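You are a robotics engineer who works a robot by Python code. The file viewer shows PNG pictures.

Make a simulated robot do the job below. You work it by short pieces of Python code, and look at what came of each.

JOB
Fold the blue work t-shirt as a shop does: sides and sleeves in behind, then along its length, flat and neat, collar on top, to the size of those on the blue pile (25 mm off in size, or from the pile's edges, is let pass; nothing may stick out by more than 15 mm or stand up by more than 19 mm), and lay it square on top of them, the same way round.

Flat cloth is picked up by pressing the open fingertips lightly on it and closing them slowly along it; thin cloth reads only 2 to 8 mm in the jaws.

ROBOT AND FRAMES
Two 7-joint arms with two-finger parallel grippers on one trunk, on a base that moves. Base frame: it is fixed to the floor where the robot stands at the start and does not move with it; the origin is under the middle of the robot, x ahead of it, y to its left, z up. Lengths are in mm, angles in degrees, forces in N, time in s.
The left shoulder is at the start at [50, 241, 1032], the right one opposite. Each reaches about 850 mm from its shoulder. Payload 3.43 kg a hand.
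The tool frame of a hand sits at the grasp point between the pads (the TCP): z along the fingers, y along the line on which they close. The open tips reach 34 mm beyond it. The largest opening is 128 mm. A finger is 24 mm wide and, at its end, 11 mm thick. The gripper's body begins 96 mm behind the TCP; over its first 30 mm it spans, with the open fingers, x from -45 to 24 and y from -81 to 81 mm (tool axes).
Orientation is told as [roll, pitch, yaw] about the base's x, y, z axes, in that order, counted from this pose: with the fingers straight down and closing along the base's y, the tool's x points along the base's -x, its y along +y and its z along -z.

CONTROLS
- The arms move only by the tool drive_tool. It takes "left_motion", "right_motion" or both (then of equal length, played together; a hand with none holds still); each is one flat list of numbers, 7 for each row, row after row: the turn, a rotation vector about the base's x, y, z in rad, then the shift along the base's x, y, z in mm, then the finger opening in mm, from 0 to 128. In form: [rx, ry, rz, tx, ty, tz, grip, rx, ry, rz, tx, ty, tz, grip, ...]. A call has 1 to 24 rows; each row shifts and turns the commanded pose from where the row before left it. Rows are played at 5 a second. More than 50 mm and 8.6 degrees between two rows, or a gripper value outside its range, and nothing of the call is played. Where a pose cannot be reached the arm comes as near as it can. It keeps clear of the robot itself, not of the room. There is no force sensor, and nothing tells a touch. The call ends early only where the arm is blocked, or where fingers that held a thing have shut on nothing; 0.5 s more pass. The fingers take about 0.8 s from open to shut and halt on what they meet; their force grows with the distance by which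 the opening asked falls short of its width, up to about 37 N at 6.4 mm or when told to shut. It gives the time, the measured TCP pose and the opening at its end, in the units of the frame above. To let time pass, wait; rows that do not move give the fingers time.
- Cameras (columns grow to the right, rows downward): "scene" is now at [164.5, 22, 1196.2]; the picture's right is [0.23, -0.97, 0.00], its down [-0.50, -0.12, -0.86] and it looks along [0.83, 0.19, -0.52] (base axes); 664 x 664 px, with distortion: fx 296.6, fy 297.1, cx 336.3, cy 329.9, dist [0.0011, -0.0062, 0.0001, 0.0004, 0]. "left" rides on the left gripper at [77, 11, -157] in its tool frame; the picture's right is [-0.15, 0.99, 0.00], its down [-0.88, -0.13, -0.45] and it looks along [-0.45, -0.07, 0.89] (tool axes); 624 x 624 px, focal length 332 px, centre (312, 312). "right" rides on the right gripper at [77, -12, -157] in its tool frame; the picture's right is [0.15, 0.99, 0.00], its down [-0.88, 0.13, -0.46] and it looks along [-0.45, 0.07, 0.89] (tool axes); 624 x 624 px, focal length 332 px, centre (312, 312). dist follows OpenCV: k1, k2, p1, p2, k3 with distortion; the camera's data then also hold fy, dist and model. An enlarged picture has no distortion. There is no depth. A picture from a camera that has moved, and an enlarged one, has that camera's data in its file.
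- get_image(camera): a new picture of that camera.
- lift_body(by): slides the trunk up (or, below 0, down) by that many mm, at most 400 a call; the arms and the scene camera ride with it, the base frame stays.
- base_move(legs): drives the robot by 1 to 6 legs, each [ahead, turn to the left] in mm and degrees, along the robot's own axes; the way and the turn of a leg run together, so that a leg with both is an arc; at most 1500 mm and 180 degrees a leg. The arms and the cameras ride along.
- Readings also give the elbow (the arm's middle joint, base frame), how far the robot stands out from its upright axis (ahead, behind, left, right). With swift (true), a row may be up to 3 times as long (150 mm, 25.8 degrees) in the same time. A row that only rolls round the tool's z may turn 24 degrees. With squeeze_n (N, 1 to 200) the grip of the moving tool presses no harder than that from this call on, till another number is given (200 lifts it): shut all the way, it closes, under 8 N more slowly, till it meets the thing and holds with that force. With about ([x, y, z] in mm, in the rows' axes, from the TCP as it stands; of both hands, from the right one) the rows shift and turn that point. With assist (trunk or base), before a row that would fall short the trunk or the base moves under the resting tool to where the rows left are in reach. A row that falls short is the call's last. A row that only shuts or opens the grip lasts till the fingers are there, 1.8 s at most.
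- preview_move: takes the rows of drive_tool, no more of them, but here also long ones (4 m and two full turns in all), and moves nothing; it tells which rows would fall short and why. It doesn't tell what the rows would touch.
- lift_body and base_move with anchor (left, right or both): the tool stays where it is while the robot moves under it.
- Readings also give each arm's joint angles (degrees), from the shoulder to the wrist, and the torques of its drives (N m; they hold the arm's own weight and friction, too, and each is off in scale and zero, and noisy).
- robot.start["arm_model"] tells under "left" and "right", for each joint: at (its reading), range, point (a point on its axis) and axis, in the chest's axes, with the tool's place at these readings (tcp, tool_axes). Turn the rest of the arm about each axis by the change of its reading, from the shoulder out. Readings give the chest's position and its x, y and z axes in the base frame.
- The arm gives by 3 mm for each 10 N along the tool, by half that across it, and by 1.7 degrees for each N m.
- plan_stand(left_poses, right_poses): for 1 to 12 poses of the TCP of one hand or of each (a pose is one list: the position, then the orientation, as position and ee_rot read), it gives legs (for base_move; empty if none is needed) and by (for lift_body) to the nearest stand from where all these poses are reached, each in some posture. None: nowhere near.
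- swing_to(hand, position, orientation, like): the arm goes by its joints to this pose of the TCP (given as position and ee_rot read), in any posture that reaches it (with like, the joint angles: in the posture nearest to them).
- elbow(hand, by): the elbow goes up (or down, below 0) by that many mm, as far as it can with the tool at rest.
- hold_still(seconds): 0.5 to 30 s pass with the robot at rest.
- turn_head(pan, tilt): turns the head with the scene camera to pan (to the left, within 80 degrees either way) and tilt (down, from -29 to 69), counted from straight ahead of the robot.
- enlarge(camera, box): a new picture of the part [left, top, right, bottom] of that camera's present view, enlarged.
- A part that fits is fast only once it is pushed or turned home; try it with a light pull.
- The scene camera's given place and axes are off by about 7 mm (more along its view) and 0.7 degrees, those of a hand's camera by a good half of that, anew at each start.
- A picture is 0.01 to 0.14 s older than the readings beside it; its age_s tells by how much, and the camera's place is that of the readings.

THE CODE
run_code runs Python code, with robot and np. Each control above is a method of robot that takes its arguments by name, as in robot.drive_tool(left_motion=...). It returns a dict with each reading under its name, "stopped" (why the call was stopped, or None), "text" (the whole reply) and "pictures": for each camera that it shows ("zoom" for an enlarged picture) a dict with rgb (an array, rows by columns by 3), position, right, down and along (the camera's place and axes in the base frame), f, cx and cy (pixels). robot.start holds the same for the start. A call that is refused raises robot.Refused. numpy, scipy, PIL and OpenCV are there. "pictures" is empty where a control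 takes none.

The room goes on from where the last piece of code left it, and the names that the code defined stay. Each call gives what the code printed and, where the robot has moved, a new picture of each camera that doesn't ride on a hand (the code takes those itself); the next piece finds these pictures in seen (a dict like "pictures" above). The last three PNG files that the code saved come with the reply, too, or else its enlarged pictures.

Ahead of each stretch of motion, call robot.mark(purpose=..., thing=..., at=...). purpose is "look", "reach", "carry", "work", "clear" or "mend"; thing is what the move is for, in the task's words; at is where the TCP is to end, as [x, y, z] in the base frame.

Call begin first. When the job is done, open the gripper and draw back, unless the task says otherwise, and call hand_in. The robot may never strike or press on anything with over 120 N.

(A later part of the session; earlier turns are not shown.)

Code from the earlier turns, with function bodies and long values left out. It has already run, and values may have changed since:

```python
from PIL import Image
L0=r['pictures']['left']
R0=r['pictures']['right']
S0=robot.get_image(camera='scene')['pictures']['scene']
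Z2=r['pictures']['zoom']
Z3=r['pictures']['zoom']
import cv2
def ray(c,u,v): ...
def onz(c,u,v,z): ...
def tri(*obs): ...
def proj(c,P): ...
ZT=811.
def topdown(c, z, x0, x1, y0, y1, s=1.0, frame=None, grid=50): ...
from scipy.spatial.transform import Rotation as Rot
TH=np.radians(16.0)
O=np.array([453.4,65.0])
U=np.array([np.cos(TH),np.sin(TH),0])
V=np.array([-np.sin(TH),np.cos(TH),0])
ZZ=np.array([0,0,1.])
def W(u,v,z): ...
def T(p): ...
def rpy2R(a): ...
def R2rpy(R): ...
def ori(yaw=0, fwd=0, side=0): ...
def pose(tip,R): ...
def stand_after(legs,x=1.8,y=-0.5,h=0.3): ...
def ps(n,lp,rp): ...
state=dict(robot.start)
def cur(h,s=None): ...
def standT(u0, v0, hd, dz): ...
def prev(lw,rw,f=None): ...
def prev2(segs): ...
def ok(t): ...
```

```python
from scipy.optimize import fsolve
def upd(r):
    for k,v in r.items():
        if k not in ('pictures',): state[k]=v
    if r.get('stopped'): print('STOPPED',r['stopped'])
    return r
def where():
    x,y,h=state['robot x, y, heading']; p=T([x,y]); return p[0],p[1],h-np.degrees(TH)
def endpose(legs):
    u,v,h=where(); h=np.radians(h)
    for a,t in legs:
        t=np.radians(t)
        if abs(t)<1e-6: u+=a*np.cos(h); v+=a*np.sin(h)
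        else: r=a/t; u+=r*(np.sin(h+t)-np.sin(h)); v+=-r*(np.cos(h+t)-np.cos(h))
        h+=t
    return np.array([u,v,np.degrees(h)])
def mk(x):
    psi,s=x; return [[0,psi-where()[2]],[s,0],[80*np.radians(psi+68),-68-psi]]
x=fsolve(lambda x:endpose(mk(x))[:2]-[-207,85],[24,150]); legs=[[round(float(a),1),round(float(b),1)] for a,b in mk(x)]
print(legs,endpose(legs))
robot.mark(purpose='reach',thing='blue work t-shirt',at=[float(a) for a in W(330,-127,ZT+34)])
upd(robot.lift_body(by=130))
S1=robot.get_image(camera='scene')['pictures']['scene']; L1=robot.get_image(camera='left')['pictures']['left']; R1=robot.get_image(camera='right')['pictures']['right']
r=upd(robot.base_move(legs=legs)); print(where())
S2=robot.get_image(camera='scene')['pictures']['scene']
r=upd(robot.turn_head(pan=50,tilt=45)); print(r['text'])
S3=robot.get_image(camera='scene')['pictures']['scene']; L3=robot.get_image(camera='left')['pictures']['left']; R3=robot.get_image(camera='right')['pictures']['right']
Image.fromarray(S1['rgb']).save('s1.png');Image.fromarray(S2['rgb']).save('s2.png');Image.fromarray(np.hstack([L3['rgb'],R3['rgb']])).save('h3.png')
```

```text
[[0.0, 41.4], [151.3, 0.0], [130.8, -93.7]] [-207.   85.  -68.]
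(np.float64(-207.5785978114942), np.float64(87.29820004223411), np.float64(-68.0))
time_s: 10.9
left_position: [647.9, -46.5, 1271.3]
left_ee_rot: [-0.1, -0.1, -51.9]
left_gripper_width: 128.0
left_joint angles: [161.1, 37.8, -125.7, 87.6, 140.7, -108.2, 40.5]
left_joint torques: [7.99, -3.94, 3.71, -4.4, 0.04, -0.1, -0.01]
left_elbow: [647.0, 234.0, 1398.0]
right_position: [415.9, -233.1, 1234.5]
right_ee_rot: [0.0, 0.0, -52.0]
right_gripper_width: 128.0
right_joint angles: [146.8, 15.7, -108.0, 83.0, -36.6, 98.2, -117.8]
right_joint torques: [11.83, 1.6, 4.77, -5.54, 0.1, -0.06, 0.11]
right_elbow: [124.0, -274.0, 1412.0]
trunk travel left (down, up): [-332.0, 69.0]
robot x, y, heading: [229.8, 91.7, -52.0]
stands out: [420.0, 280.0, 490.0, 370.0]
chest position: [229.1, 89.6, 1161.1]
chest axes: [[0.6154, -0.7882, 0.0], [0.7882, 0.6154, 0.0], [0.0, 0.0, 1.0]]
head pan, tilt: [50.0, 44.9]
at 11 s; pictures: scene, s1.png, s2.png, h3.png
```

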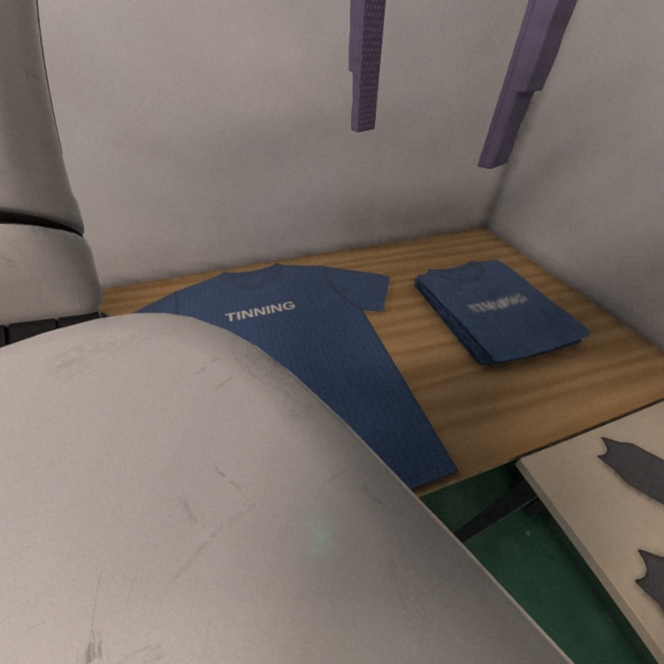

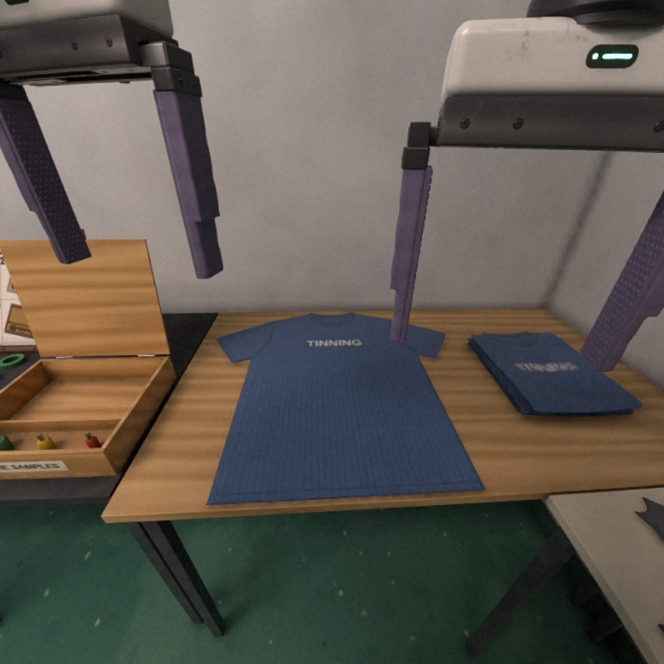

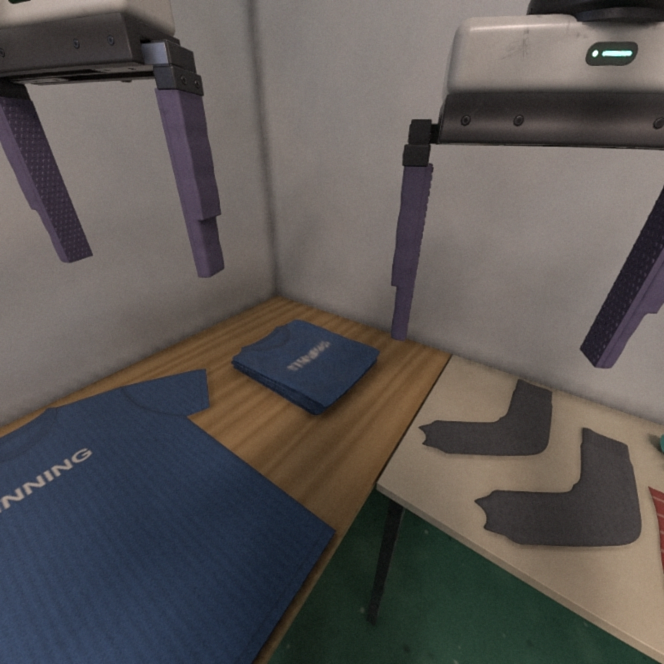

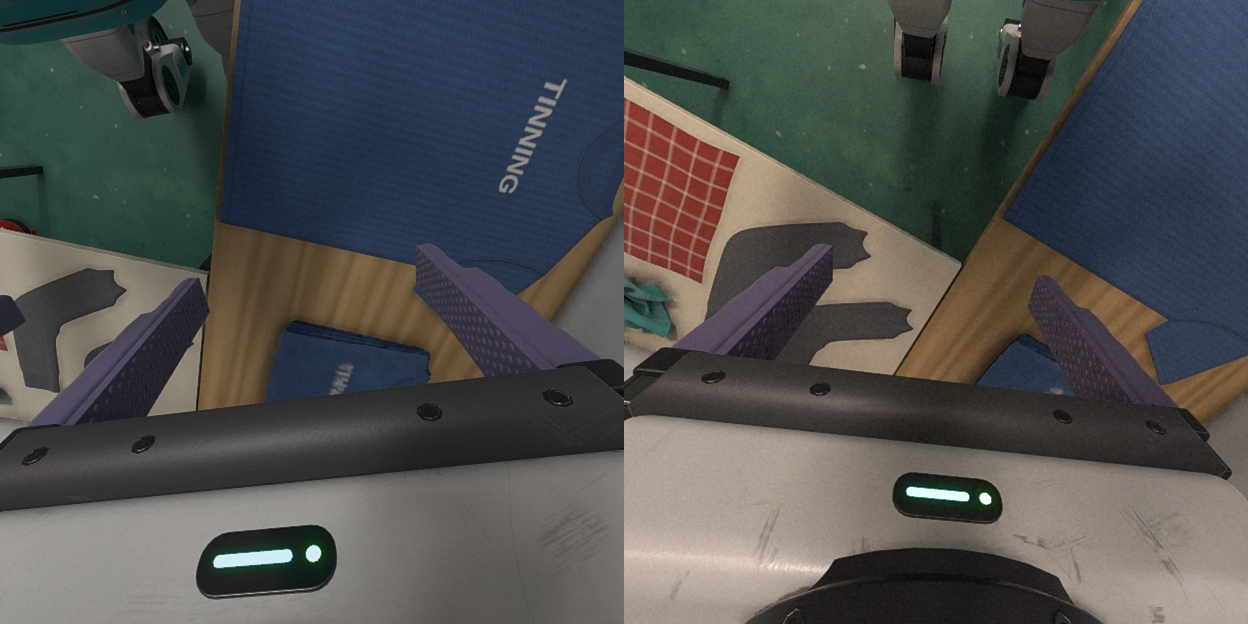

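```python
def zoom(cam,box,name=None):
    z=robot.enlarge(camera=cam,box=[int(b) for b in box])['pictures']['zoom']
    if name: Image.fromarray(z['rgb']).save(name)
    return z
Z4=zoom('scene',[405,215,605,415],'z4.png')
Z5=zoom('scene',[205,200,405,400],'z5.png')
Z6=zoom('left',[240,240,460,460],'z6.png')
```

```text
at 11 s; pictures: z4.png, z5.png, z6.png
```

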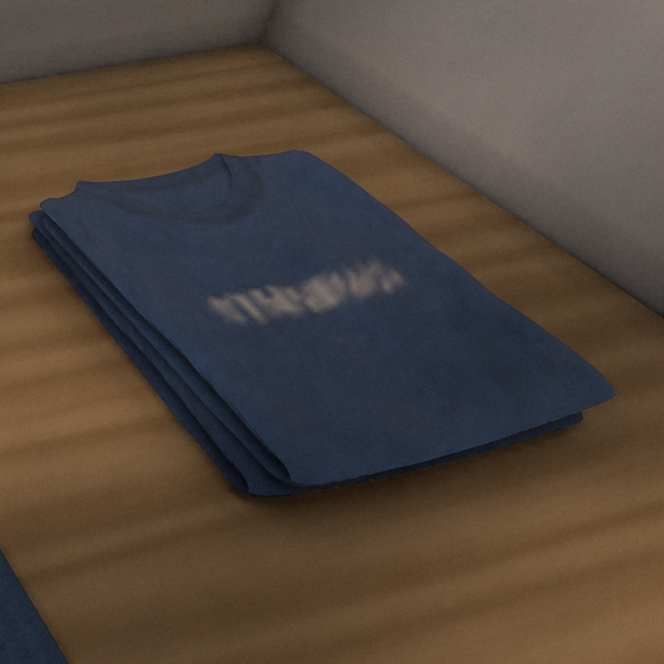

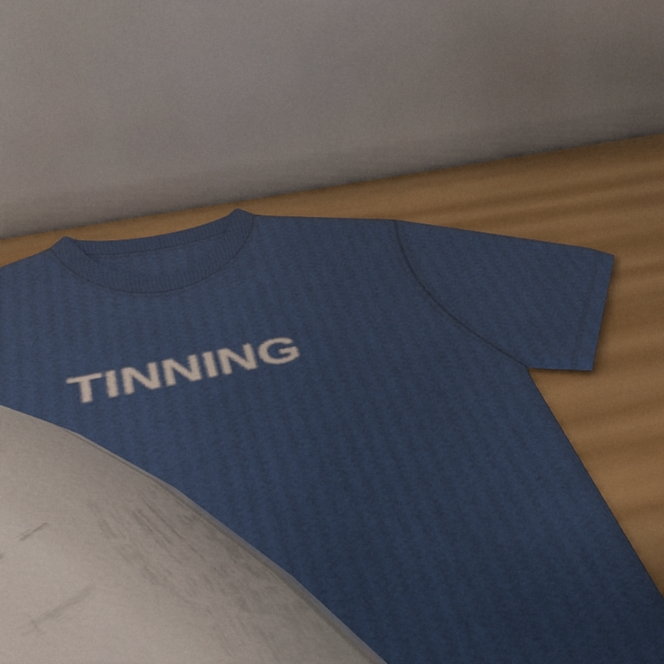

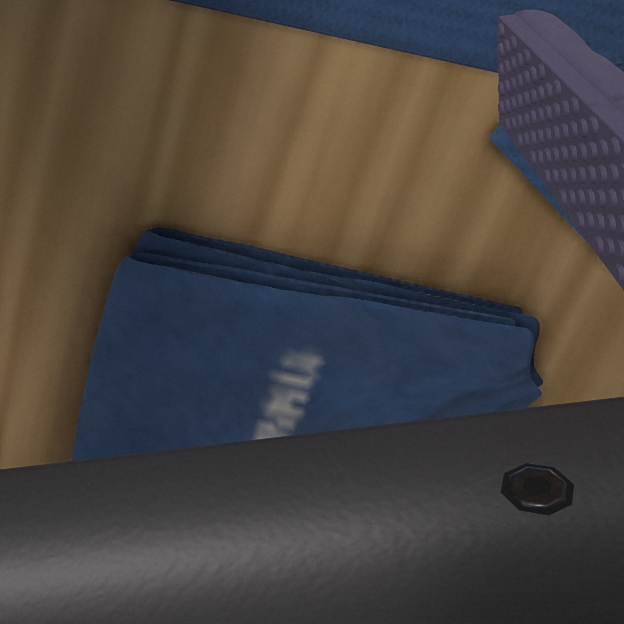

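```python
from scipy.optimize import least_squares
from scipy import ndimage as ndi
def edges(c,up=3,d=2.5):
    im=cv2.GaussianBlur(c['rgb'].astype(np.float32),(0,0),0.7)
    s=im[...,0]-im[...,2]
    big=cv2.resize(s,None,fx=up,fy=up,interpolation=cv2.INTER_CUBIC)
    cs,_=cv2.findContours((big<10).astype(np.uint8),cv2.RETR_LIST,cv2.CHAIN_APPROX_NONE)
    P=np.vstack([q[::up*2,0,:] for q in cs if len(q)>100]).astype(float); P=(P+0.5)/up-0.5
    gs=cv2.GaussianBlur(s,(0,0),1.2); gy,gx=np.gradient(gs)
    sm=lambda a,p: ndi.map_coordinates(a,[p[:,1],p[:,0]],order=1,mode='nearest')
    n=np.stack([sm(gx,P),sm(gy,P)],-1); n/=np.linalg.norm(n,axis=1,keepdims=True)+1e-9
    pi,po=P-d*n,P+d*n
    ci=np.stack([sm(im[...,k],pi) for k in range(3)],-1); co=np.stack([sm(im[...,k],po) for k in range(3)],-1)
    good=(ci[:,1]>ci[:,0]+2)&(ci[:,2]>ci[:,1]+4)&(co[:,0]-co[:,2]>28)
    P,n,pi,po=P[good],n[good],pi[good],po[good]
    mid=(sm(s,pi)+sm(s,po))/2
    for _ in range(3):
        g=(sm(s,P+0.5*n)-sm(s,P-0.5*n)); P=P+n*np.clip((mid-sm(s,P))/np.maximum(g,3),-.7,.7)[:,None]
    return P+0.5
CAL={'scene':np.zeros(6),'left':np.zeros(6),'right':np.zeros(6)}
def fix(c,cam,e=None):
    e=CAL[cam] if e is None else e
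    A=np.stack([c['right'],c['down'],c['along']],1).astype(float)
    A2=A@Rot.from_rotvec(np.radians(e[3:])).as_matrix()
    d=dict(c); d['position']=np.array(c['position'])+A@e[:3]; d['right'],d['down'],d['along']=A2.T
    return d
def norm_pts(c,P):
    x=np.stack([(P[:,0]-c['cx'])/c['f'],(P[:,1]-c['cy'])/c.get('fy',c['f'])],-1)
    if 'dist' in c: x=cv2.undistortPoints(x[:,None,:],np.eye(3),np.array(c['dist']))[:,0]
    return x
def plane(c,x,z):
    d=np.array(c['along'])+x[:,:1]*np.array(c['right'])+x[:,1:]*np.array(c['down'])
    p=np.array(c['position'])+d*((z-c['position'][2])/d[:,2])[:,None]
    q=p[:,:2]-O
    return np.stack([q@U[:2],q@V[:2]],-1)
poly0=np.array([[0,242],[409,249],[393,296],[528,382],[640,209],[665,100],[687,82],[684,-72],[662,-90],[635,-200],[517,-364],[384,-288],[402,-242],[0,-242]],float)
segs=[0,1,2,3,4,8,9,10,11,12]
views=[('scene',S0),('scene',S1),('scene',S2),('scene',S3),('scene',Z2),('scene',Z5),('left',L0),('left',L1),('left',L3),('right',R0),('right',R1),('right',R3)]
EP=[norm_pts(c,edges(c)) for cam,c in views]
def segd(q,poly,ids):
    out=[];ts=[]
    for i in ids:
        a,b=poly[i],poly[(i+1)%len(poly)]; e=b-a; l=np.linalg.norm(e); e=e/l
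        out.append((q-a)@np.array([-e[1],e[0]])); t=(q-a)@e; ts.append((t>6)&(t<l-6))
    return np.array(out).T,np.array(ts).T
ids=segs+[13]
def unpack(x): return {'scene':x[0:6],'left':x[6:12],'right':x[12:18]},x[18],x[19:].reshape(-1,2)
x=np.r_[np.zeros(18),811,poly0.ravel()]
for gate in (30,20,10,6):
    cal,z,poly=unpack(x); asg=[]
    for (cam,c),ep in zip(views,EP):
        cc=fix(c,cam,cal[cam]); q=plane(cc,ep,z); D,ins=segd(q,poly,ids); A=np.where(ins,abs(D),1e9); j=A.argmin(1); k=A.min(1)<gate
        d0=D[np.arange(len(j)),j]
        g=np.hypot(*[segd(plane(cc,ep+np.array(dd)/330,z),poly,ids)[0][np.arange(len(j)),j]-d0 for dd in ((1,0),(0,1))])
        asg.append((k,j[k],1/g[k]))
    def res(x):
        cal,z,poly=unpack(x); r=[]
        for (cam,c),ep,(k,j,w) in zip(views,EP,asg):
            D,_=segd(plane(fix(c,cam,cal[cam]),ep[k],z),poly,ids); r.append(D[np.arange(len(j)),j]*w/2.0)
        r.append(x[:6]/[4,4,7,.45,.45,.45]); r.append(x[6:12]/[2.3,2.3,4,.25,.25,.25]); r.append(x[12:18]/[2.3,2.3,4,.25,.25,.25]); r.append((x[19:]-poly0.ravel())/60)
        return np.concatenate(r)
    sol=least_squares(res,x,loss='soft_l1'); x=sol.x
cal,z,poly=unpack(x)
np.set_printoptions(precision=2)
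print(cal,z);print(poly.round(1)); print([int(k.sum()) for k,_,_ in asg], 'rms px',2*np.sqrt(np.mean(sol.fun[:-46]**2)))
print('sd',np.sqrt(np.diag(np.linalg.inv(sol.jac.T@sol.jac)))[:19])
```

```text
{'scene': array([-1.37,  4.55, -2.67, -0.1 ,  0.3 , -0.91]), 'left': array([ 1.6 , -1.13,  6.41,  0.06, -0.05,  0.17]), 'right': array([ 0.48,  1.33, -4.54, -0.28, -0.14,  0.04])} 798.6527863349348
[[  -3.3  240.9]
 [ 412.3  247.1]
 [ 393.3  295.5]
 [ 528.8  383.2]
 [ 634.7  219.4]
 [ 680.7  106.2]
 [ 687.    82. ]
 [ 684.   -72. ]
 [ 684.7  -97.4]
 [ 644.8 -212.2]
 [ 541.1 -382.1]
 [ 400.9 -298. ]
 [ 420.1 -249.3]
 [   4.3 -255.8]]
[396, 382, 170, 186, 729, 371, 207, 243, 173, 254, 232, 214] rms px 0.1772993071721743
sd [1.27 2.35 1.56 0.07 0.16 0.1  1.46 1.83 3.02 0.12 0.13 0.14 1.37 1.63
 2.57 0.13 0.14 0.14 2.5 ]
at 11 s; pictures: none, as the robot has not moved
```

```python
CAL.update(cal); ZT=798.
z3,z4,z6=fix(Z3,'scene'),fix(Z4,'scene'),fix(Z6,'left')
for n,o in dict(tNL=[(z3,470,572),(z4,290,484),(z6,125,258)],tFL=[(z3,65,210),(z4,41,203),(z6,528,328)],colL=[(z3,133,203),(z4,79,181),(z6,541,392)],colR=[(z3,387,198),(z4,219,153)],tFR=[(z3,535,201),(z4,305,151)],bNL=[(z3,392,598),(z4,248,494),(z6,150,229)],bFL=[(z3,44,235),(z4,29,215),(z6,537,318)],tNR=[(z4,614,394),(fix(S1,'scene'),642,404),(fix(S2,'scene'),379,350)]).items():
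    p,e=tri(*o); print(n,T(p),e)
FR=(O,TH)
Image.fromarray(topdown(z4,ZT+30,130,630,-720,-300,1.8,FR)).save('a.png')
Image.fromarray(topdown(fix(Z5,'scene'),ZT+2,400,780,-420,180,1.6,FR)).save('b.png')
Image.fromarray(topdown(fix(L3,'left'),ZT+2,-100,780,-500,300,1.0,FR)).save('c.png')
```

```text
tNL [ 165.49 -435.8   829.7 ] [1.1, 1.3, 2.0]
tFL [ 471.09 -424.7   835.8 ] [1.0, 1.5, 1.2]
colL [ 514.22 -489.4   818.9 ] [0.2, 0.9, 0.9]
colR [ 520.17 -640.28  818.2 ] [0.1, 0.1]
tFR [ 477.77 -690.54  836.1 ] [1.8, 1.8]
bNL [ 178.91 -422.38  807.4 ] [0.4, 0.5, 0.2]
bFL [ 486.76 -427.01  813.3 ] [0.6, 1.1, 1.0]
tNR [ 165.31 -695.09  836.9 ] [3.3, 0.4, 2.9]
at 11 s; pictures: a.png, b.png, c.png
```

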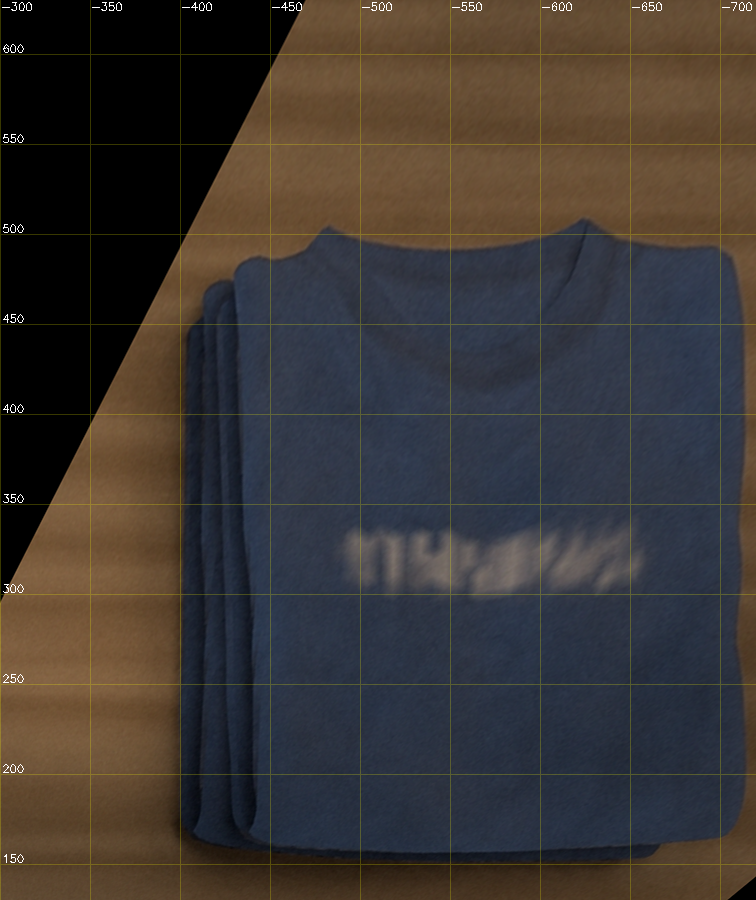

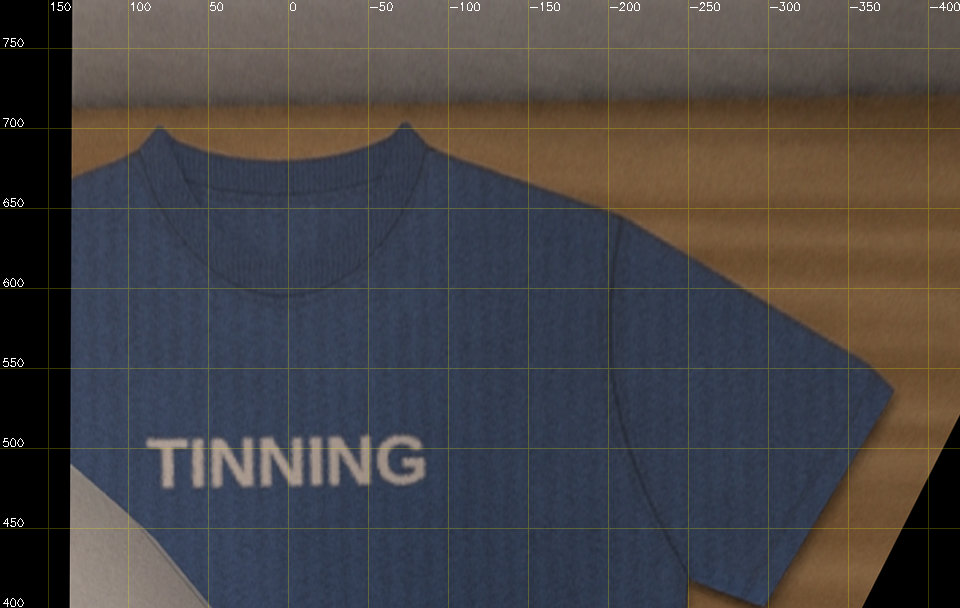

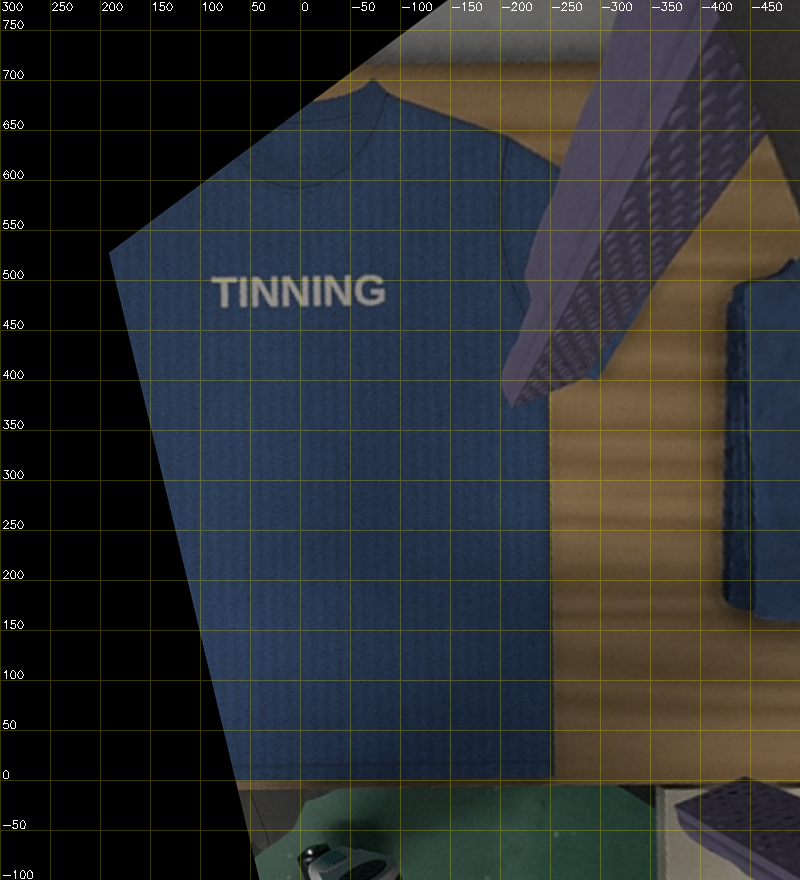

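```python
from scipy.interpolate import PchipInterpolator
CMD={}
def sync():
    for h in ('left','right'):
        p,R,g=cur(h); CMD[h]=(p+34*R[:,2],R,CMD[h][2] if h in CMD else g)
sync()
def path(h,wps,ns,ease=True):
    # wps: (tip, R, grip) each; ns: rows per stretch; gives the tip pose of each row
    t0,Ra,g0=CMD[h]; ts=np.r_[0,np.cumsum(ns)].astype(float); N=int(ts[-1])
    Y=[np.r_[t0,0,0,0,g0]]+[np.r_[t,Rot.from_matrix(R@Ra.T).as_rotvec(),g] for t,R,g in wps]
    Y=np.array(Y); s=np.arange(1,N+1,dtype=float)
    if ease and N>3:
        w=np.ones(N); w[0]=w[-1]=0.5; s=np.cumsum(w)/w.sum()*N
    Q=PchipInterpolator(ts,Y)(s) if len(Y)>2 else Y[0]+(Y[1]-Y[0])*(s/N)[:,None]
    return [(q[:3],Rot.from_rotvec(q[3:6]).as_matrix()@Ra,float(np.clip(q[6],0,128))) for q in Q]
def torows(h,seq):
    t,R,g=CMD[h]; p=t-34*R[:,2]; rows=[]
    for t2,R2,g2 in seq:
        q=t2-34*R2[:,2]; rv=Rot.from_matrix(R2@R.T).as_rotvec()
        assert np.linalg.norm(q-p)<=50 and np.degrees(np.linalg.norm(rv))<=8.6,(h,len(rows)//7,np.linalg.norm(q-p),np.degrees(np.linalg.norm(rv)))
        rows+=[float(a) for a in rv]+[float(a) for a in q-p]+[float(g2)]; p,R=q,R2
    return rows
def tip(h):
    p,R,g=cur(h); return p+34*R[:,2]
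def report():
    for h in ('left','right'):
        p,R,g=cur(h); t=tip(h)
        print(h,'tip',T(t).round(1),'err',(T(t)-T(CMD[h][0])).round(1),'rot err',round(np.degrees(np.linalg.norm(Rot.from_matrix(R@CMD[h][1].T).as_rotvec())),1),'grip',g,'\n    q',state[h+'_joint angles'],'tq',state[h+'_joint torques'],'elbow',T(state[h+'_elbow']).round())
def go(left=None,right=None,check=True,dry=False,quiet=False,**kw):
    seqs={h:s for h,s in (('left',left),('right',right)) if s}
    m={h+'_motion':torows(h,s) for h,s in seqs.items()}
    if check or dry:
        t=robot.preview_move(**m)['text']
        if dry or not ok(t): print('PREVIEW:',t); return None
    r=upd(robot.drive_tool(**m,**kw))
    for h,s in seqs.items(): CMD[h]=s[-1]
    if not quiet: report()
    return r
def snap(*cams,name='snap.png'):
    out=[robot.get_image(camera=c)['pictures'][c] for c in cams]
    H=max(o['rgb'].shape[0] for o in out)
    Image.fromarray(np.hstack([np.pad(o['rgb'],((0,H-o['rgb'].shape[0]),(0,0),(0,0))) for o in out])).save(name)
    return out
def mark(purpose,tipW,thing='blue work t-shirt'): robot.mark(purpose=purpose,thing=thing,at=[round(float(a),1) for a in np.array(tipW)+[0,0,34]])
FL=W(654,-134,ZT); NR=W(21,-144,ZT)
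l=path('left',[(W(430,-150,ZT+250),ori(-25,14),80),(FL+55*ZZ,ori(1,18),52)],[10,9])
rr=path('right',[(W(-15,-185,ZT+220),ori(-25),80),(NR+55*ZZ,ori(1),52)],[10,9])
mark('reach',FL)
r=go(l,rr)
if r: L4,R4=snap('left','right')
```

```text
left tip [ 653.9 -134.5  853.3] err [-0.1 -0.5  0.3] rot err 0.4 grip 53.1 
    q [91.8, 54.2, -116.8, 27.7, 100.9, -66.2, 43.8] tq [12.95, 0.0, 2.11, -2.56, -0.29, 0.22, -0.01] elbow [ 331.   37. 1158.]
right tip [  20.7 -143.5  852.4] err [-0.3  0.5 -0.6] rot err 0.2 grip 53.1 
    q [109.5, -15.2, -111.8, 93.6, -70.5, 63.4, -148.5] tq [13.69, 2.44, 6.99, -2.47, 0.11, -0.07, 0.16] elbow [-217. -274. 1252.]
at 15 s; pictures: scene, snap.png
```

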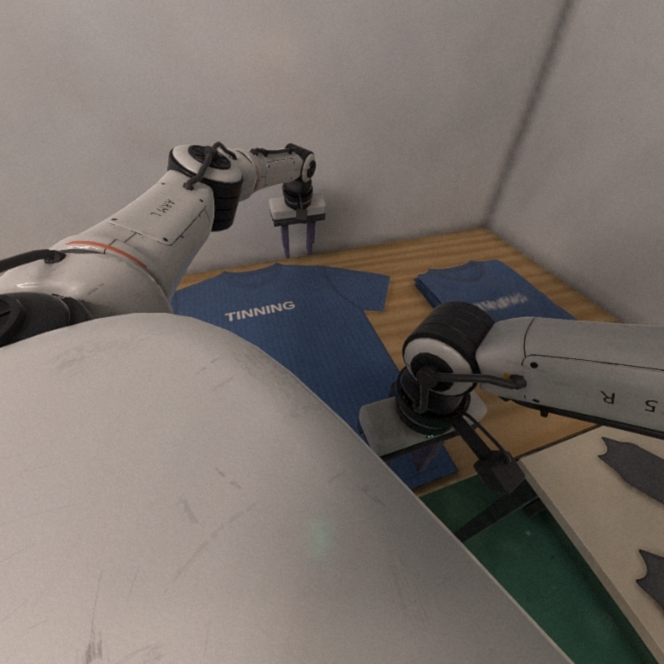

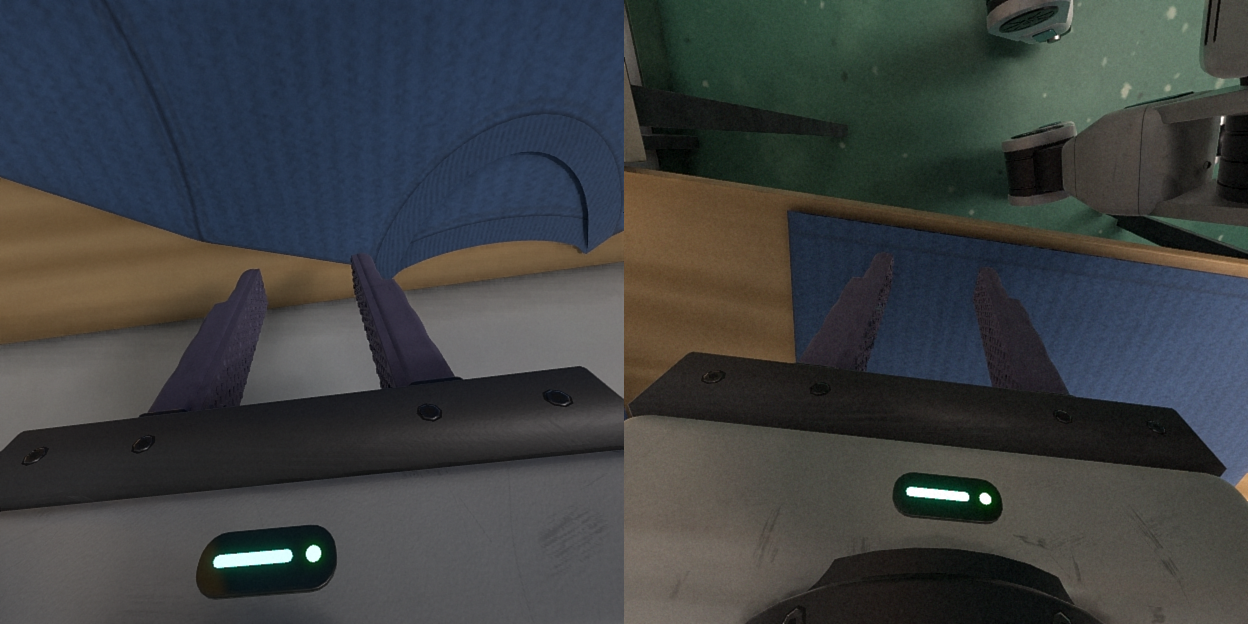

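```python
views+= [('left',L4),('right',R4)]
EP+=[norm_pts(c,edges(c)) for c in (L4,R4)]
def bundle(x,gates=(8,5,4)):
    for gate in gates:
        cal,z,poly=unpack(x); asg=[]
        for (cam,c),ep in zip(views,EP):
            cc=fix(c,cam,cal[cam]); q=plane(cc,ep,z); D,ins=segd(q,poly,ids); A=np.where(ins,abs(D),1e9); j=A.argmin(1); k=A.min(1)<gate
            d0=D[np.arange(len(j)),j]
            g=np.hypot(*[segd(plane(cc,ep+np.array(dd)/330,z),poly,ids)[0][np.arange(len(j)),j]-d0 for dd in ((1,0),(0,1))])
            asg.append((k,j[k],1/np.maximum(g[k],1.2)))
        def res(x):
            cal,z,poly=unpack(x); r=[]
            for (cam,c),ep,(k,j,w) in zip(views,EP,asg):
                D,_=segd(plane(fix(c,cam,cal[cam]),ep[k],z),poly,ids); r.append(D[np.arange(len(j)),j]*w/2.0)
            r.append(x[:6]/[4,4,7,.45,.45,.45]); r.append(x[6:12]/[2.3,2.3,4,.25,.25,.25]); r.append(x[12:18]/[2.3,2.3,4,.25,.25,.25]); r.append((x[19:]-poly0.ravel())/60)
            return np.concatenate(r)
        sol=least_squares(res,x,loss='soft_l1'); x=sol.x
    print([int(k.sum()) for k,_,_ in asg], 'rms px',2*np.sqrt(np.mean(sol.fun[:-46]**2)),'sd z',np.sqrt(np.diag(np.linalg.inv(sol.jac.T@sol.jac)))[18])
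    return x
x=bundle(x); cal,z,poly=unpack(x); print(cal,z); print(poly.round(1).tolist())
a=zoom('left',[220,210,400,390],'a.png'); b=zoom('right',[220,200,400,380],'b.png'); c=zoom('scene',[250,190,360,300],'c.png')
def corners(h):
    p,R,g=cur(h); return np.array([p+R@np.array([sx*12,sy*(g/2+dy),34]) for sy in (-1,1) for sx in (1,-1) for dy in (0,11)])
print(proj(fix(a,'left',cal['left']),corners('left')).round(0).tolist())
print(proj(fix(b,'right',cal['right']),corners('right')).round(0).tolist())
print(proj(fix(c,'scene',cal['scene']),corners('left')).round(0).tolist())
```

```text
[396, 381, 170, 184, 728, 371, 207, 243, 174, 254, 232, 214, 167, 153] rms px 0.17321437176372928 sd z 2.064445199852443
{'scene': array([-1.19,  3.18, -3.03, -0.1 ,  0.36, -0.85]), 'left': array([ 1.81, -0.43,  5.44, -0.01, -0.07,  0.25]), 'right': array([ 1.37,  1.72, -5.71, -0.35, -0.25,  0.11])} 799.5574772910892
[[-2.2, 240.7], [414.1, 246.3], [395.2, 294.8], [531.2, 382.6], [636.8, 217.5], [681.6, 106.5], [687.0, 82.0], [684.0, -72.0], [686.6, -98.1], [646.7, -211.5], [542.0, -384.0], [401.5, -299.4], [420.8, -250.7], [4.6, -256.6]]
[[149.0, 212.0], [86.0, 221.0], [178.0, 337.0], [118.0, 345.0], [459.0, 168.0], [525.0, 158.0], [472.0, 297.0], [534.0, 288.0]]
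[[181.0, 197.0], [119.0, 188.0], [169.0, 319.0], [111.0, 311.0], [473.0, 237.0], [533.0, 246.0], [448.0, 356.0], [504.0, 363.0]]
[[347.0, 389.0], [369.0, 385.0], [334.0, 351.0], [356.0, 348.0], [237.0, 406.0], [214.0, 410.0], [226.0, 368.0], [203.0, 372.0]]
at 15 s; pictures: a.png, b.png, c.png
```

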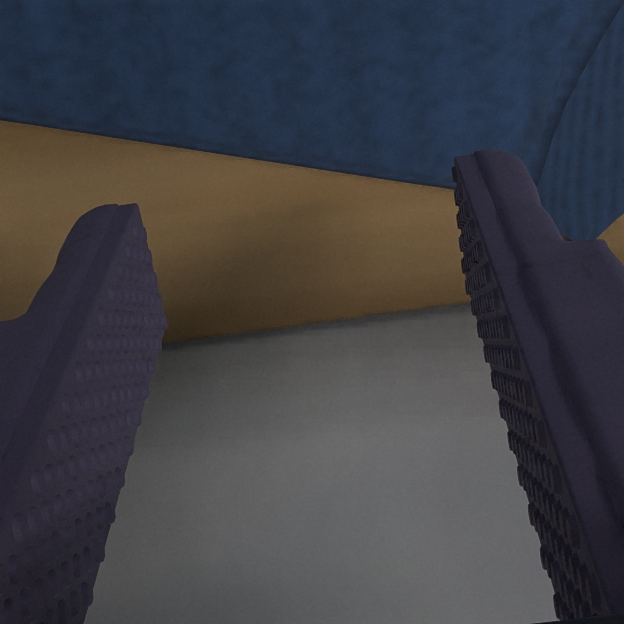

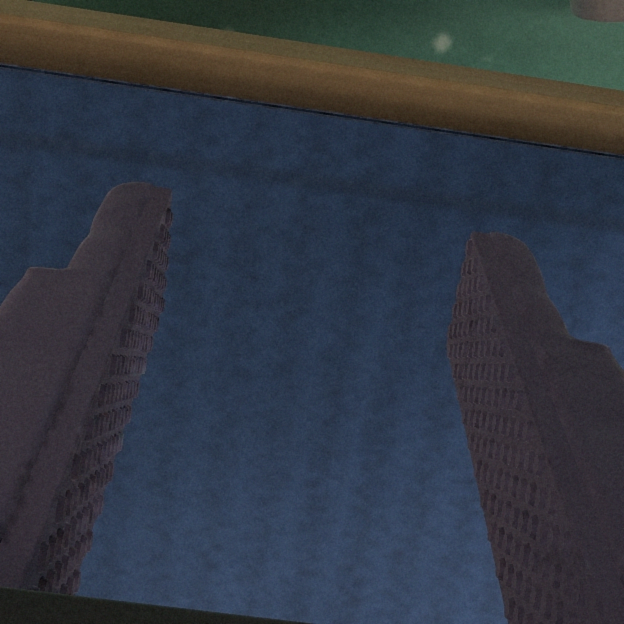

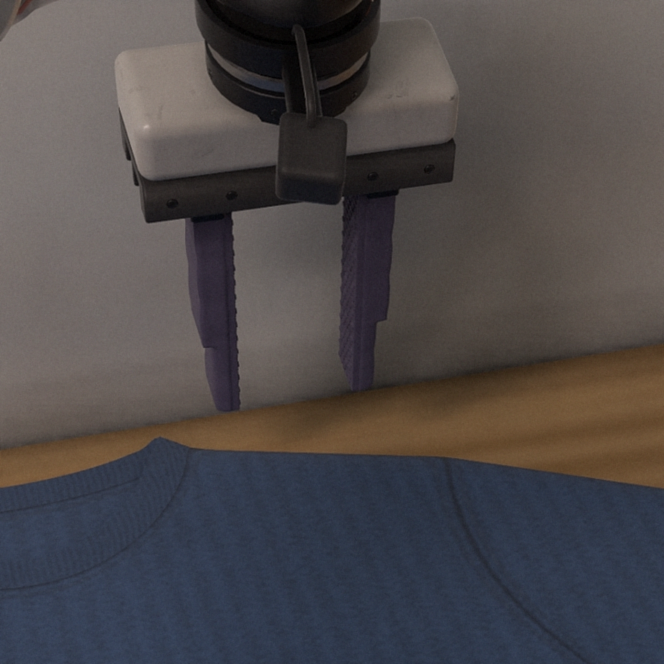

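```python
CAL.update(cal)
def low(R): return 12*abs(R[2,0])   # how far the finger's lowest edge lies under the middle of its tip
RL=ori(1,17); RR=ori(1)
FL=W(655,-134,low(RL)); NR=W(20,-144,0)
r=go(path('left',[(FL+803*ZZ,RL,52)],[5]),path('right',[(NR+803*ZZ,RR,52)],[5]))
r=go(path('left',[(FL+799*ZZ,RL,52)],[2]),path('right',[(NR+799*ZZ,RR,52)],[2]))
a=zoom('left',[220,210,400,390],'a.png'); b=zoom('right',[220,200,400,380],'b.png')
```

```text
left tip [ 654.7 -134.   806.6] err [-0.3  0.   0.1] rot err 0.1 grip 51.9 
    q [78.1, 46.2, -95.8, 9.7, 93.5, -65.1, 34.6] tq [13.71, 3.34, 0.36, -1.31, -0.16, 0.24, 0.04] elbow [ 312.    1. 1115.]
right tip [  20.9 -143.7  803.5] err [0.9 0.3 0.5] rot err 0.3 grip 50.3 
    q [98.5, -15.3, -113.3, 91.5, -81.4, 64.6, -145.8] tq [13.47, 0.93, 6.54, -1.63, 0.08, -0.09, 0.15] elbow [-212. -285. 1200.]
left tip [ 654.2 -133.7  805.7] err [-0.8  0.3  3.2] rot err 0.1 grip 51.9 
    q [77.4, 46.7, -91.6, 10.8, 89.4, -65.1, 35.3] tq [10.4, 2.81, 0.93, -0.54, 0.28, -0.28, 0.02] elbow [ 313.    3. 1115.]
right tip [  20.8 -143.7  802.6] err [0.8 0.3 3.6] rot err 0.2 grip 50.3 
    q [98.3, -15.4, -113.5, 91.3, -81.5, 64.4, -145.8] tq [10.97, 0.48, 4.46, -1.46, 0.14, -0.12, 0.12] elbow [-212. -285. 1199.]
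at 18 s; pictures: scene, a.png, b.png
```

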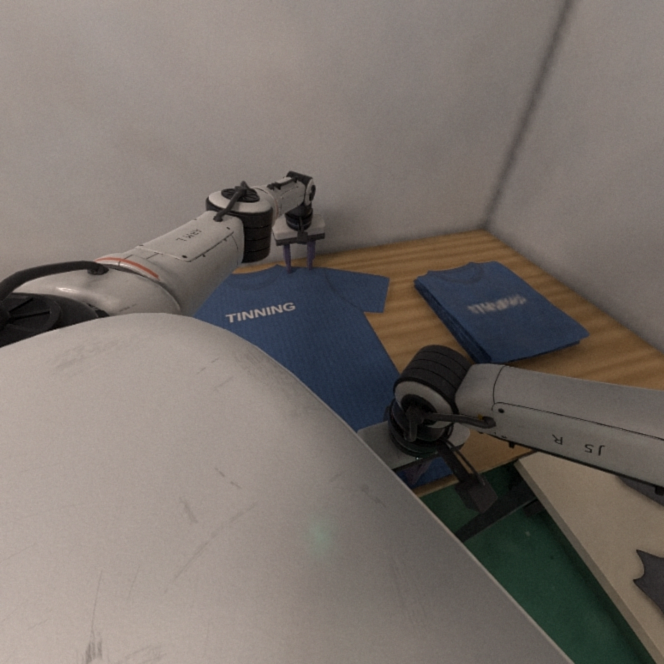

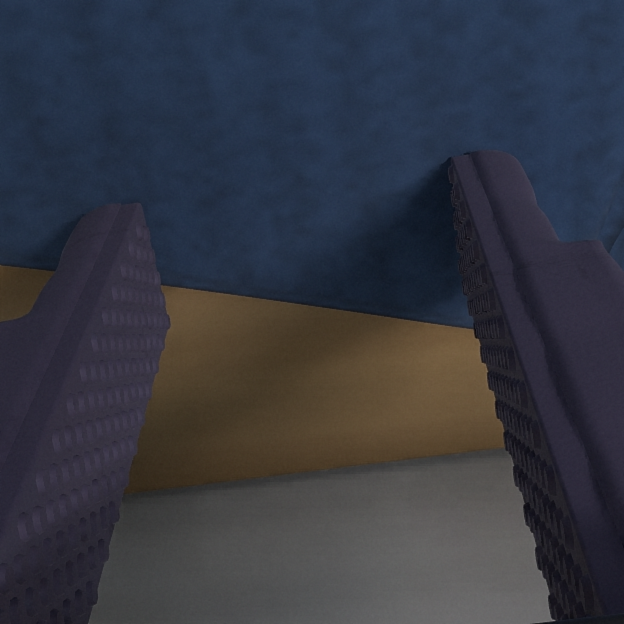

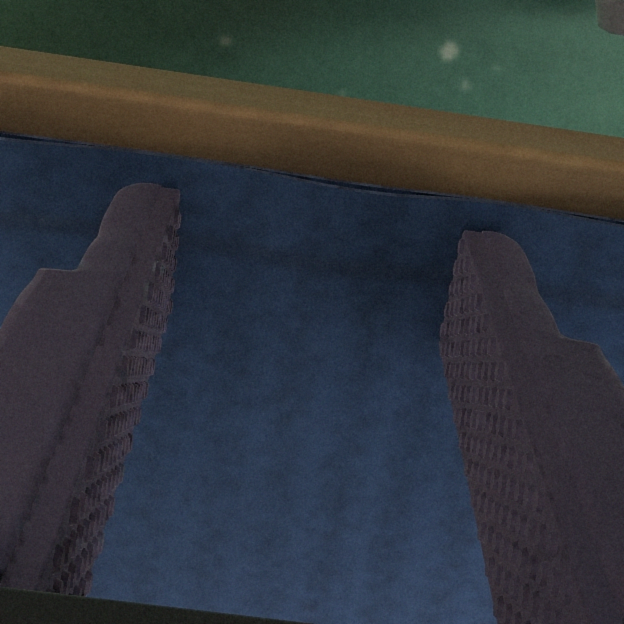

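```python
ZC=802.4
mark('work',FL+ZC*ZZ)
gs=[48,44,40,36,32,28]
r=go([(FL+800.5*ZZ,RL,g) for g in gs],[(NR+800.5*ZZ,RR,g) for g in gs])
a=zoom('left',[220,200,400,380],'a.png'); b=zoom('right',[220,190,400,370],'b.png')
```

```text
left tip [ 654.2 -133.   805.8] err [-0.8  1.   1.8] rot err 0.2 grip 26.7 
    q [75.7, 47.9, -81.8, 13.1, 80.4, -65.9, 36.4] tq [11.87, 2.71, 0.9, 0.01, 0.1, 0.12, 0.0] elbow [ 315.    9. 1114.]
right tip [  20.9 -143.3  802.9] err [0.9 0.7 2.4] rot err 0.2 grip 27.0 
    q [98.2, -15.5, -113.6, 91.2, -81.6, 64.4, -145.9] tq [12.14, 0.86, 5.52, -1.42, 0.13, -0.09, 0.13] elbow [-211. -285. 1200.]
at 22 s; pictures: scene, a.png, b.png
```

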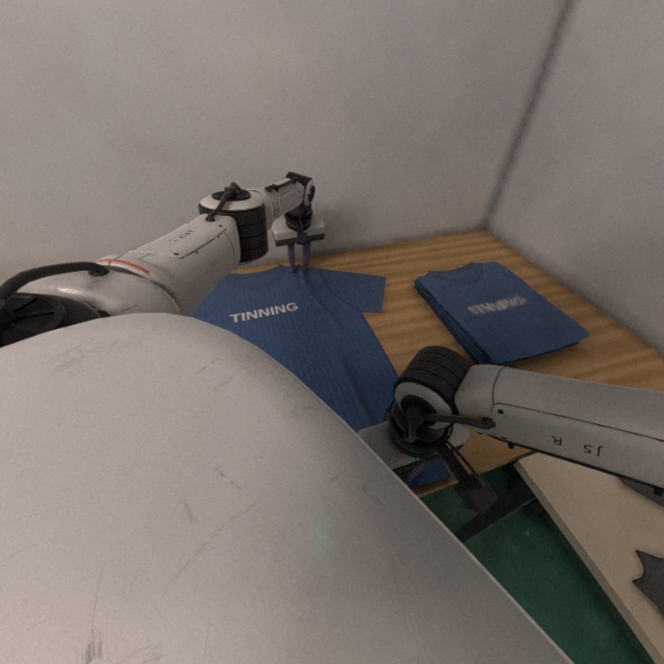

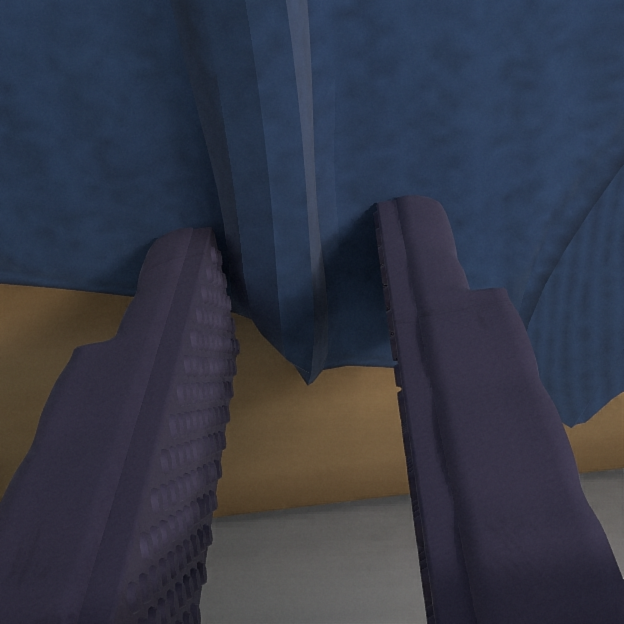

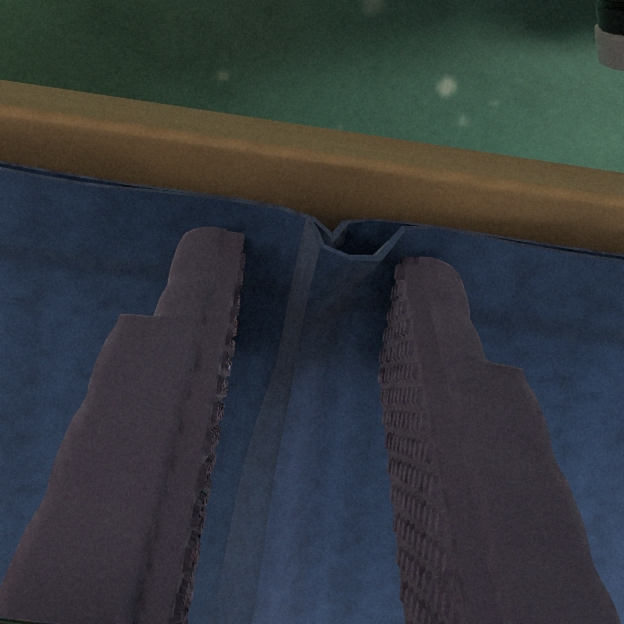

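```python
gs=[23,18,13,8,0,0]
r=go([(FL+800.5*ZZ,RL,g) for g in gs],[(NR+800.5*ZZ,RR,g) for g in gs])
a=zoom('left',[220,200,400,380],'a.png'); b=zoom('right',[250,210,370,330],'b.png'); c=zoom('scene',[200,210,480,490],'c.png')
```

```text
left tip [ 654.2 -133.5  805.9] err [-0.8  0.5  1.9] rot err 0.3 grip 3.8 
    q [75.7, 47.9, -81.7, 13.2, 80.5, -65.9, 36.4] tq [11.87, 2.79, 1.19, 0.07, 0.03, 0.12, -0.03] elbow [ 316.   10. 1114.]
right tip [  20.8 -143.6  803. ] err [0.8 0.4 2.5] rot err 0.3 grip 3.6 
    q [98.3, -15.3, -113.6, 91.7, -82.0, 64.0, -145.5] tq [11.47, 0.58, 5.02, -1.21, 0.1, -0.13, 0.16] elbow [-212. -286. 1201.]
at 25 s; pictures: scene, a.png, b.png, c.png
```

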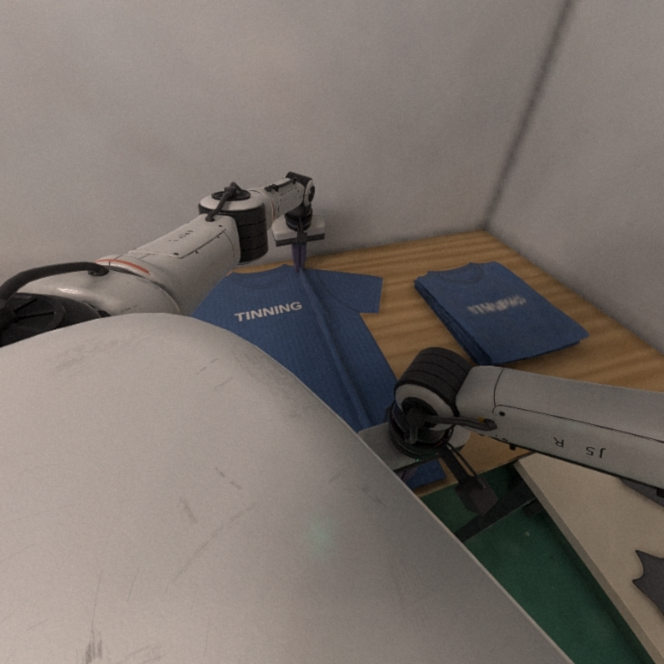

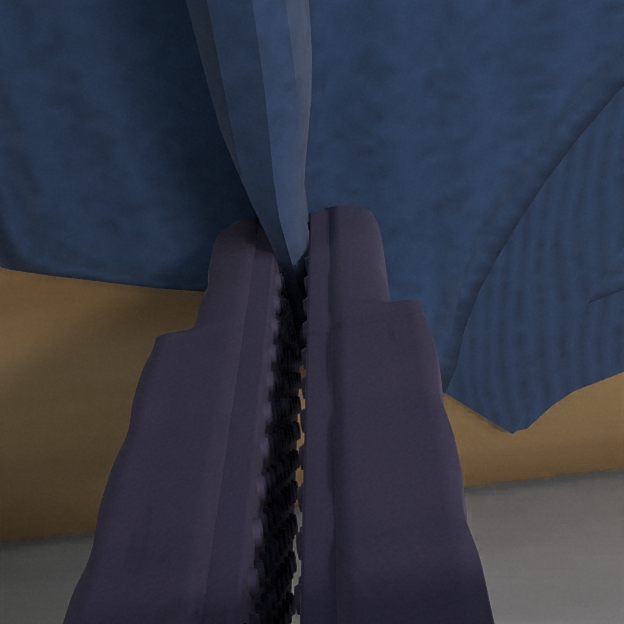

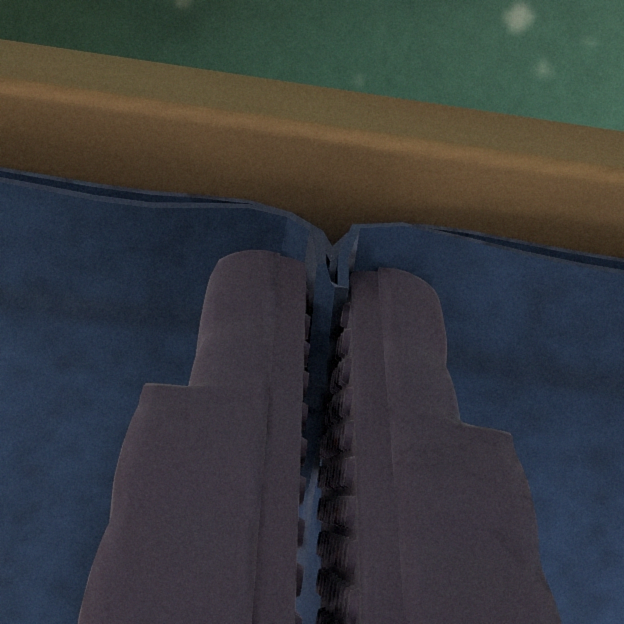

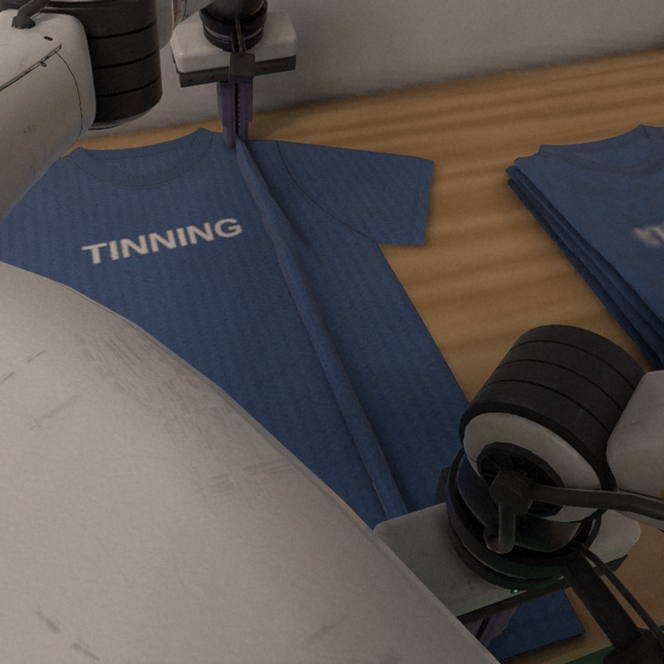

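```python
def ridge(un,vn,hn,vf,hf,D,fN=0,fF=None,sN=0,sF=0,g=0,f0=17,yN=None,yF=None):
    du=np.sqrt(D**2-(vf-vn)**2-(hf-hn)**2)
    yaw=np.degrees(np.arctan2(vf-vn,du)); sl=np.degrees(np.arcsin((hf-hn)/D))
    if fF is None: fF=f0+sl
    Rz=lambda a: Rot.from_euler('z',a,degrees=True).as_matrix()
    return (W(un+du,vf,ZC+hf),Rz(yaw if yF is None else yF)@ori(0,fF,sF),g),(W(un,vn,ZC+hn),Rz(yaw if yN is None else yN)@ori(0,fN,sN),g)
def ridgepath(keys,ns,ease=True):
    # keys: dicts of ridge() arguments, the first being where the hands are; keeps the span D at every row
    names=list(keys[0]); Y=np.array([[k[n] for n in names] for k in keys],float); ts=np.r_[0,np.cumsum(ns)].astype(float); N=int(ts[-1])
    w=np.ones(N)
    if ease: w[0]=w[-1]=0.5
    s=np.cumsum(w)/w.sum()*N
    Q=PchipInterpolator(ts,Y)(s) if len(Y)>2 else Y[0]+(Y[1]-Y[0])*(s/N)[:,None]
    o=[ridge(**dict(zip(names,q))) for q in Q]
    return [a for a,b in o],[b for a,b in o]
D0=np.linalg.norm(CMD['left'][0]-CMD['right'][0]); print(D0)
K0=dict(un=20,vn=-144,hn=-2,vf=-134,hf=1.5,D=D0,fN=0,fF=17,sN=0,sF=0)
K1=dict(K0,un=14,vn=-140,hn=30,vf=-110,hf=50,D=D0+3,fF=20)
K2=dict(K0,un=-4,vn=-126,hn=140,vf=20,hf=275,D=D0+4,fF=28)
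l,rr=ridgepath([K0,K1,K2],[4,10])
mark('work',l[-1][0])
r=go(l,rr)
if r: snap('left','right'); c=zoom('scene',[130,100,490,460],'c.png')
```

```text
635.0884234069547
left tip [ 602.8   20.3 1077.8] err [-0.6  0.3  0.4] rot err 0.3 grip 3.8 
    q [98.0, 86.9, -69.7, 80.6, 57.4, -107.5, 62.9] tq [6.45, -1.56, 6.05, 0.34, -0.61, 0.25, 0.08] elbow [ 332.  214. 1178.]
right tip [  -3.6 -126.   942.4] err [ 0.4 -0.   0. ] rot err 0.2 grip 3.6 
    q [111.6, -8.3, -97.0, 100.8, -70.3, 76.6, -156.0] tq [12.17, 2.35, 6.83, -2.97, 0.18, 0.13, 0.08] elbow [-248. -290. 1275.]
at 29 s; pictures: scene, snap.png, c.png
```

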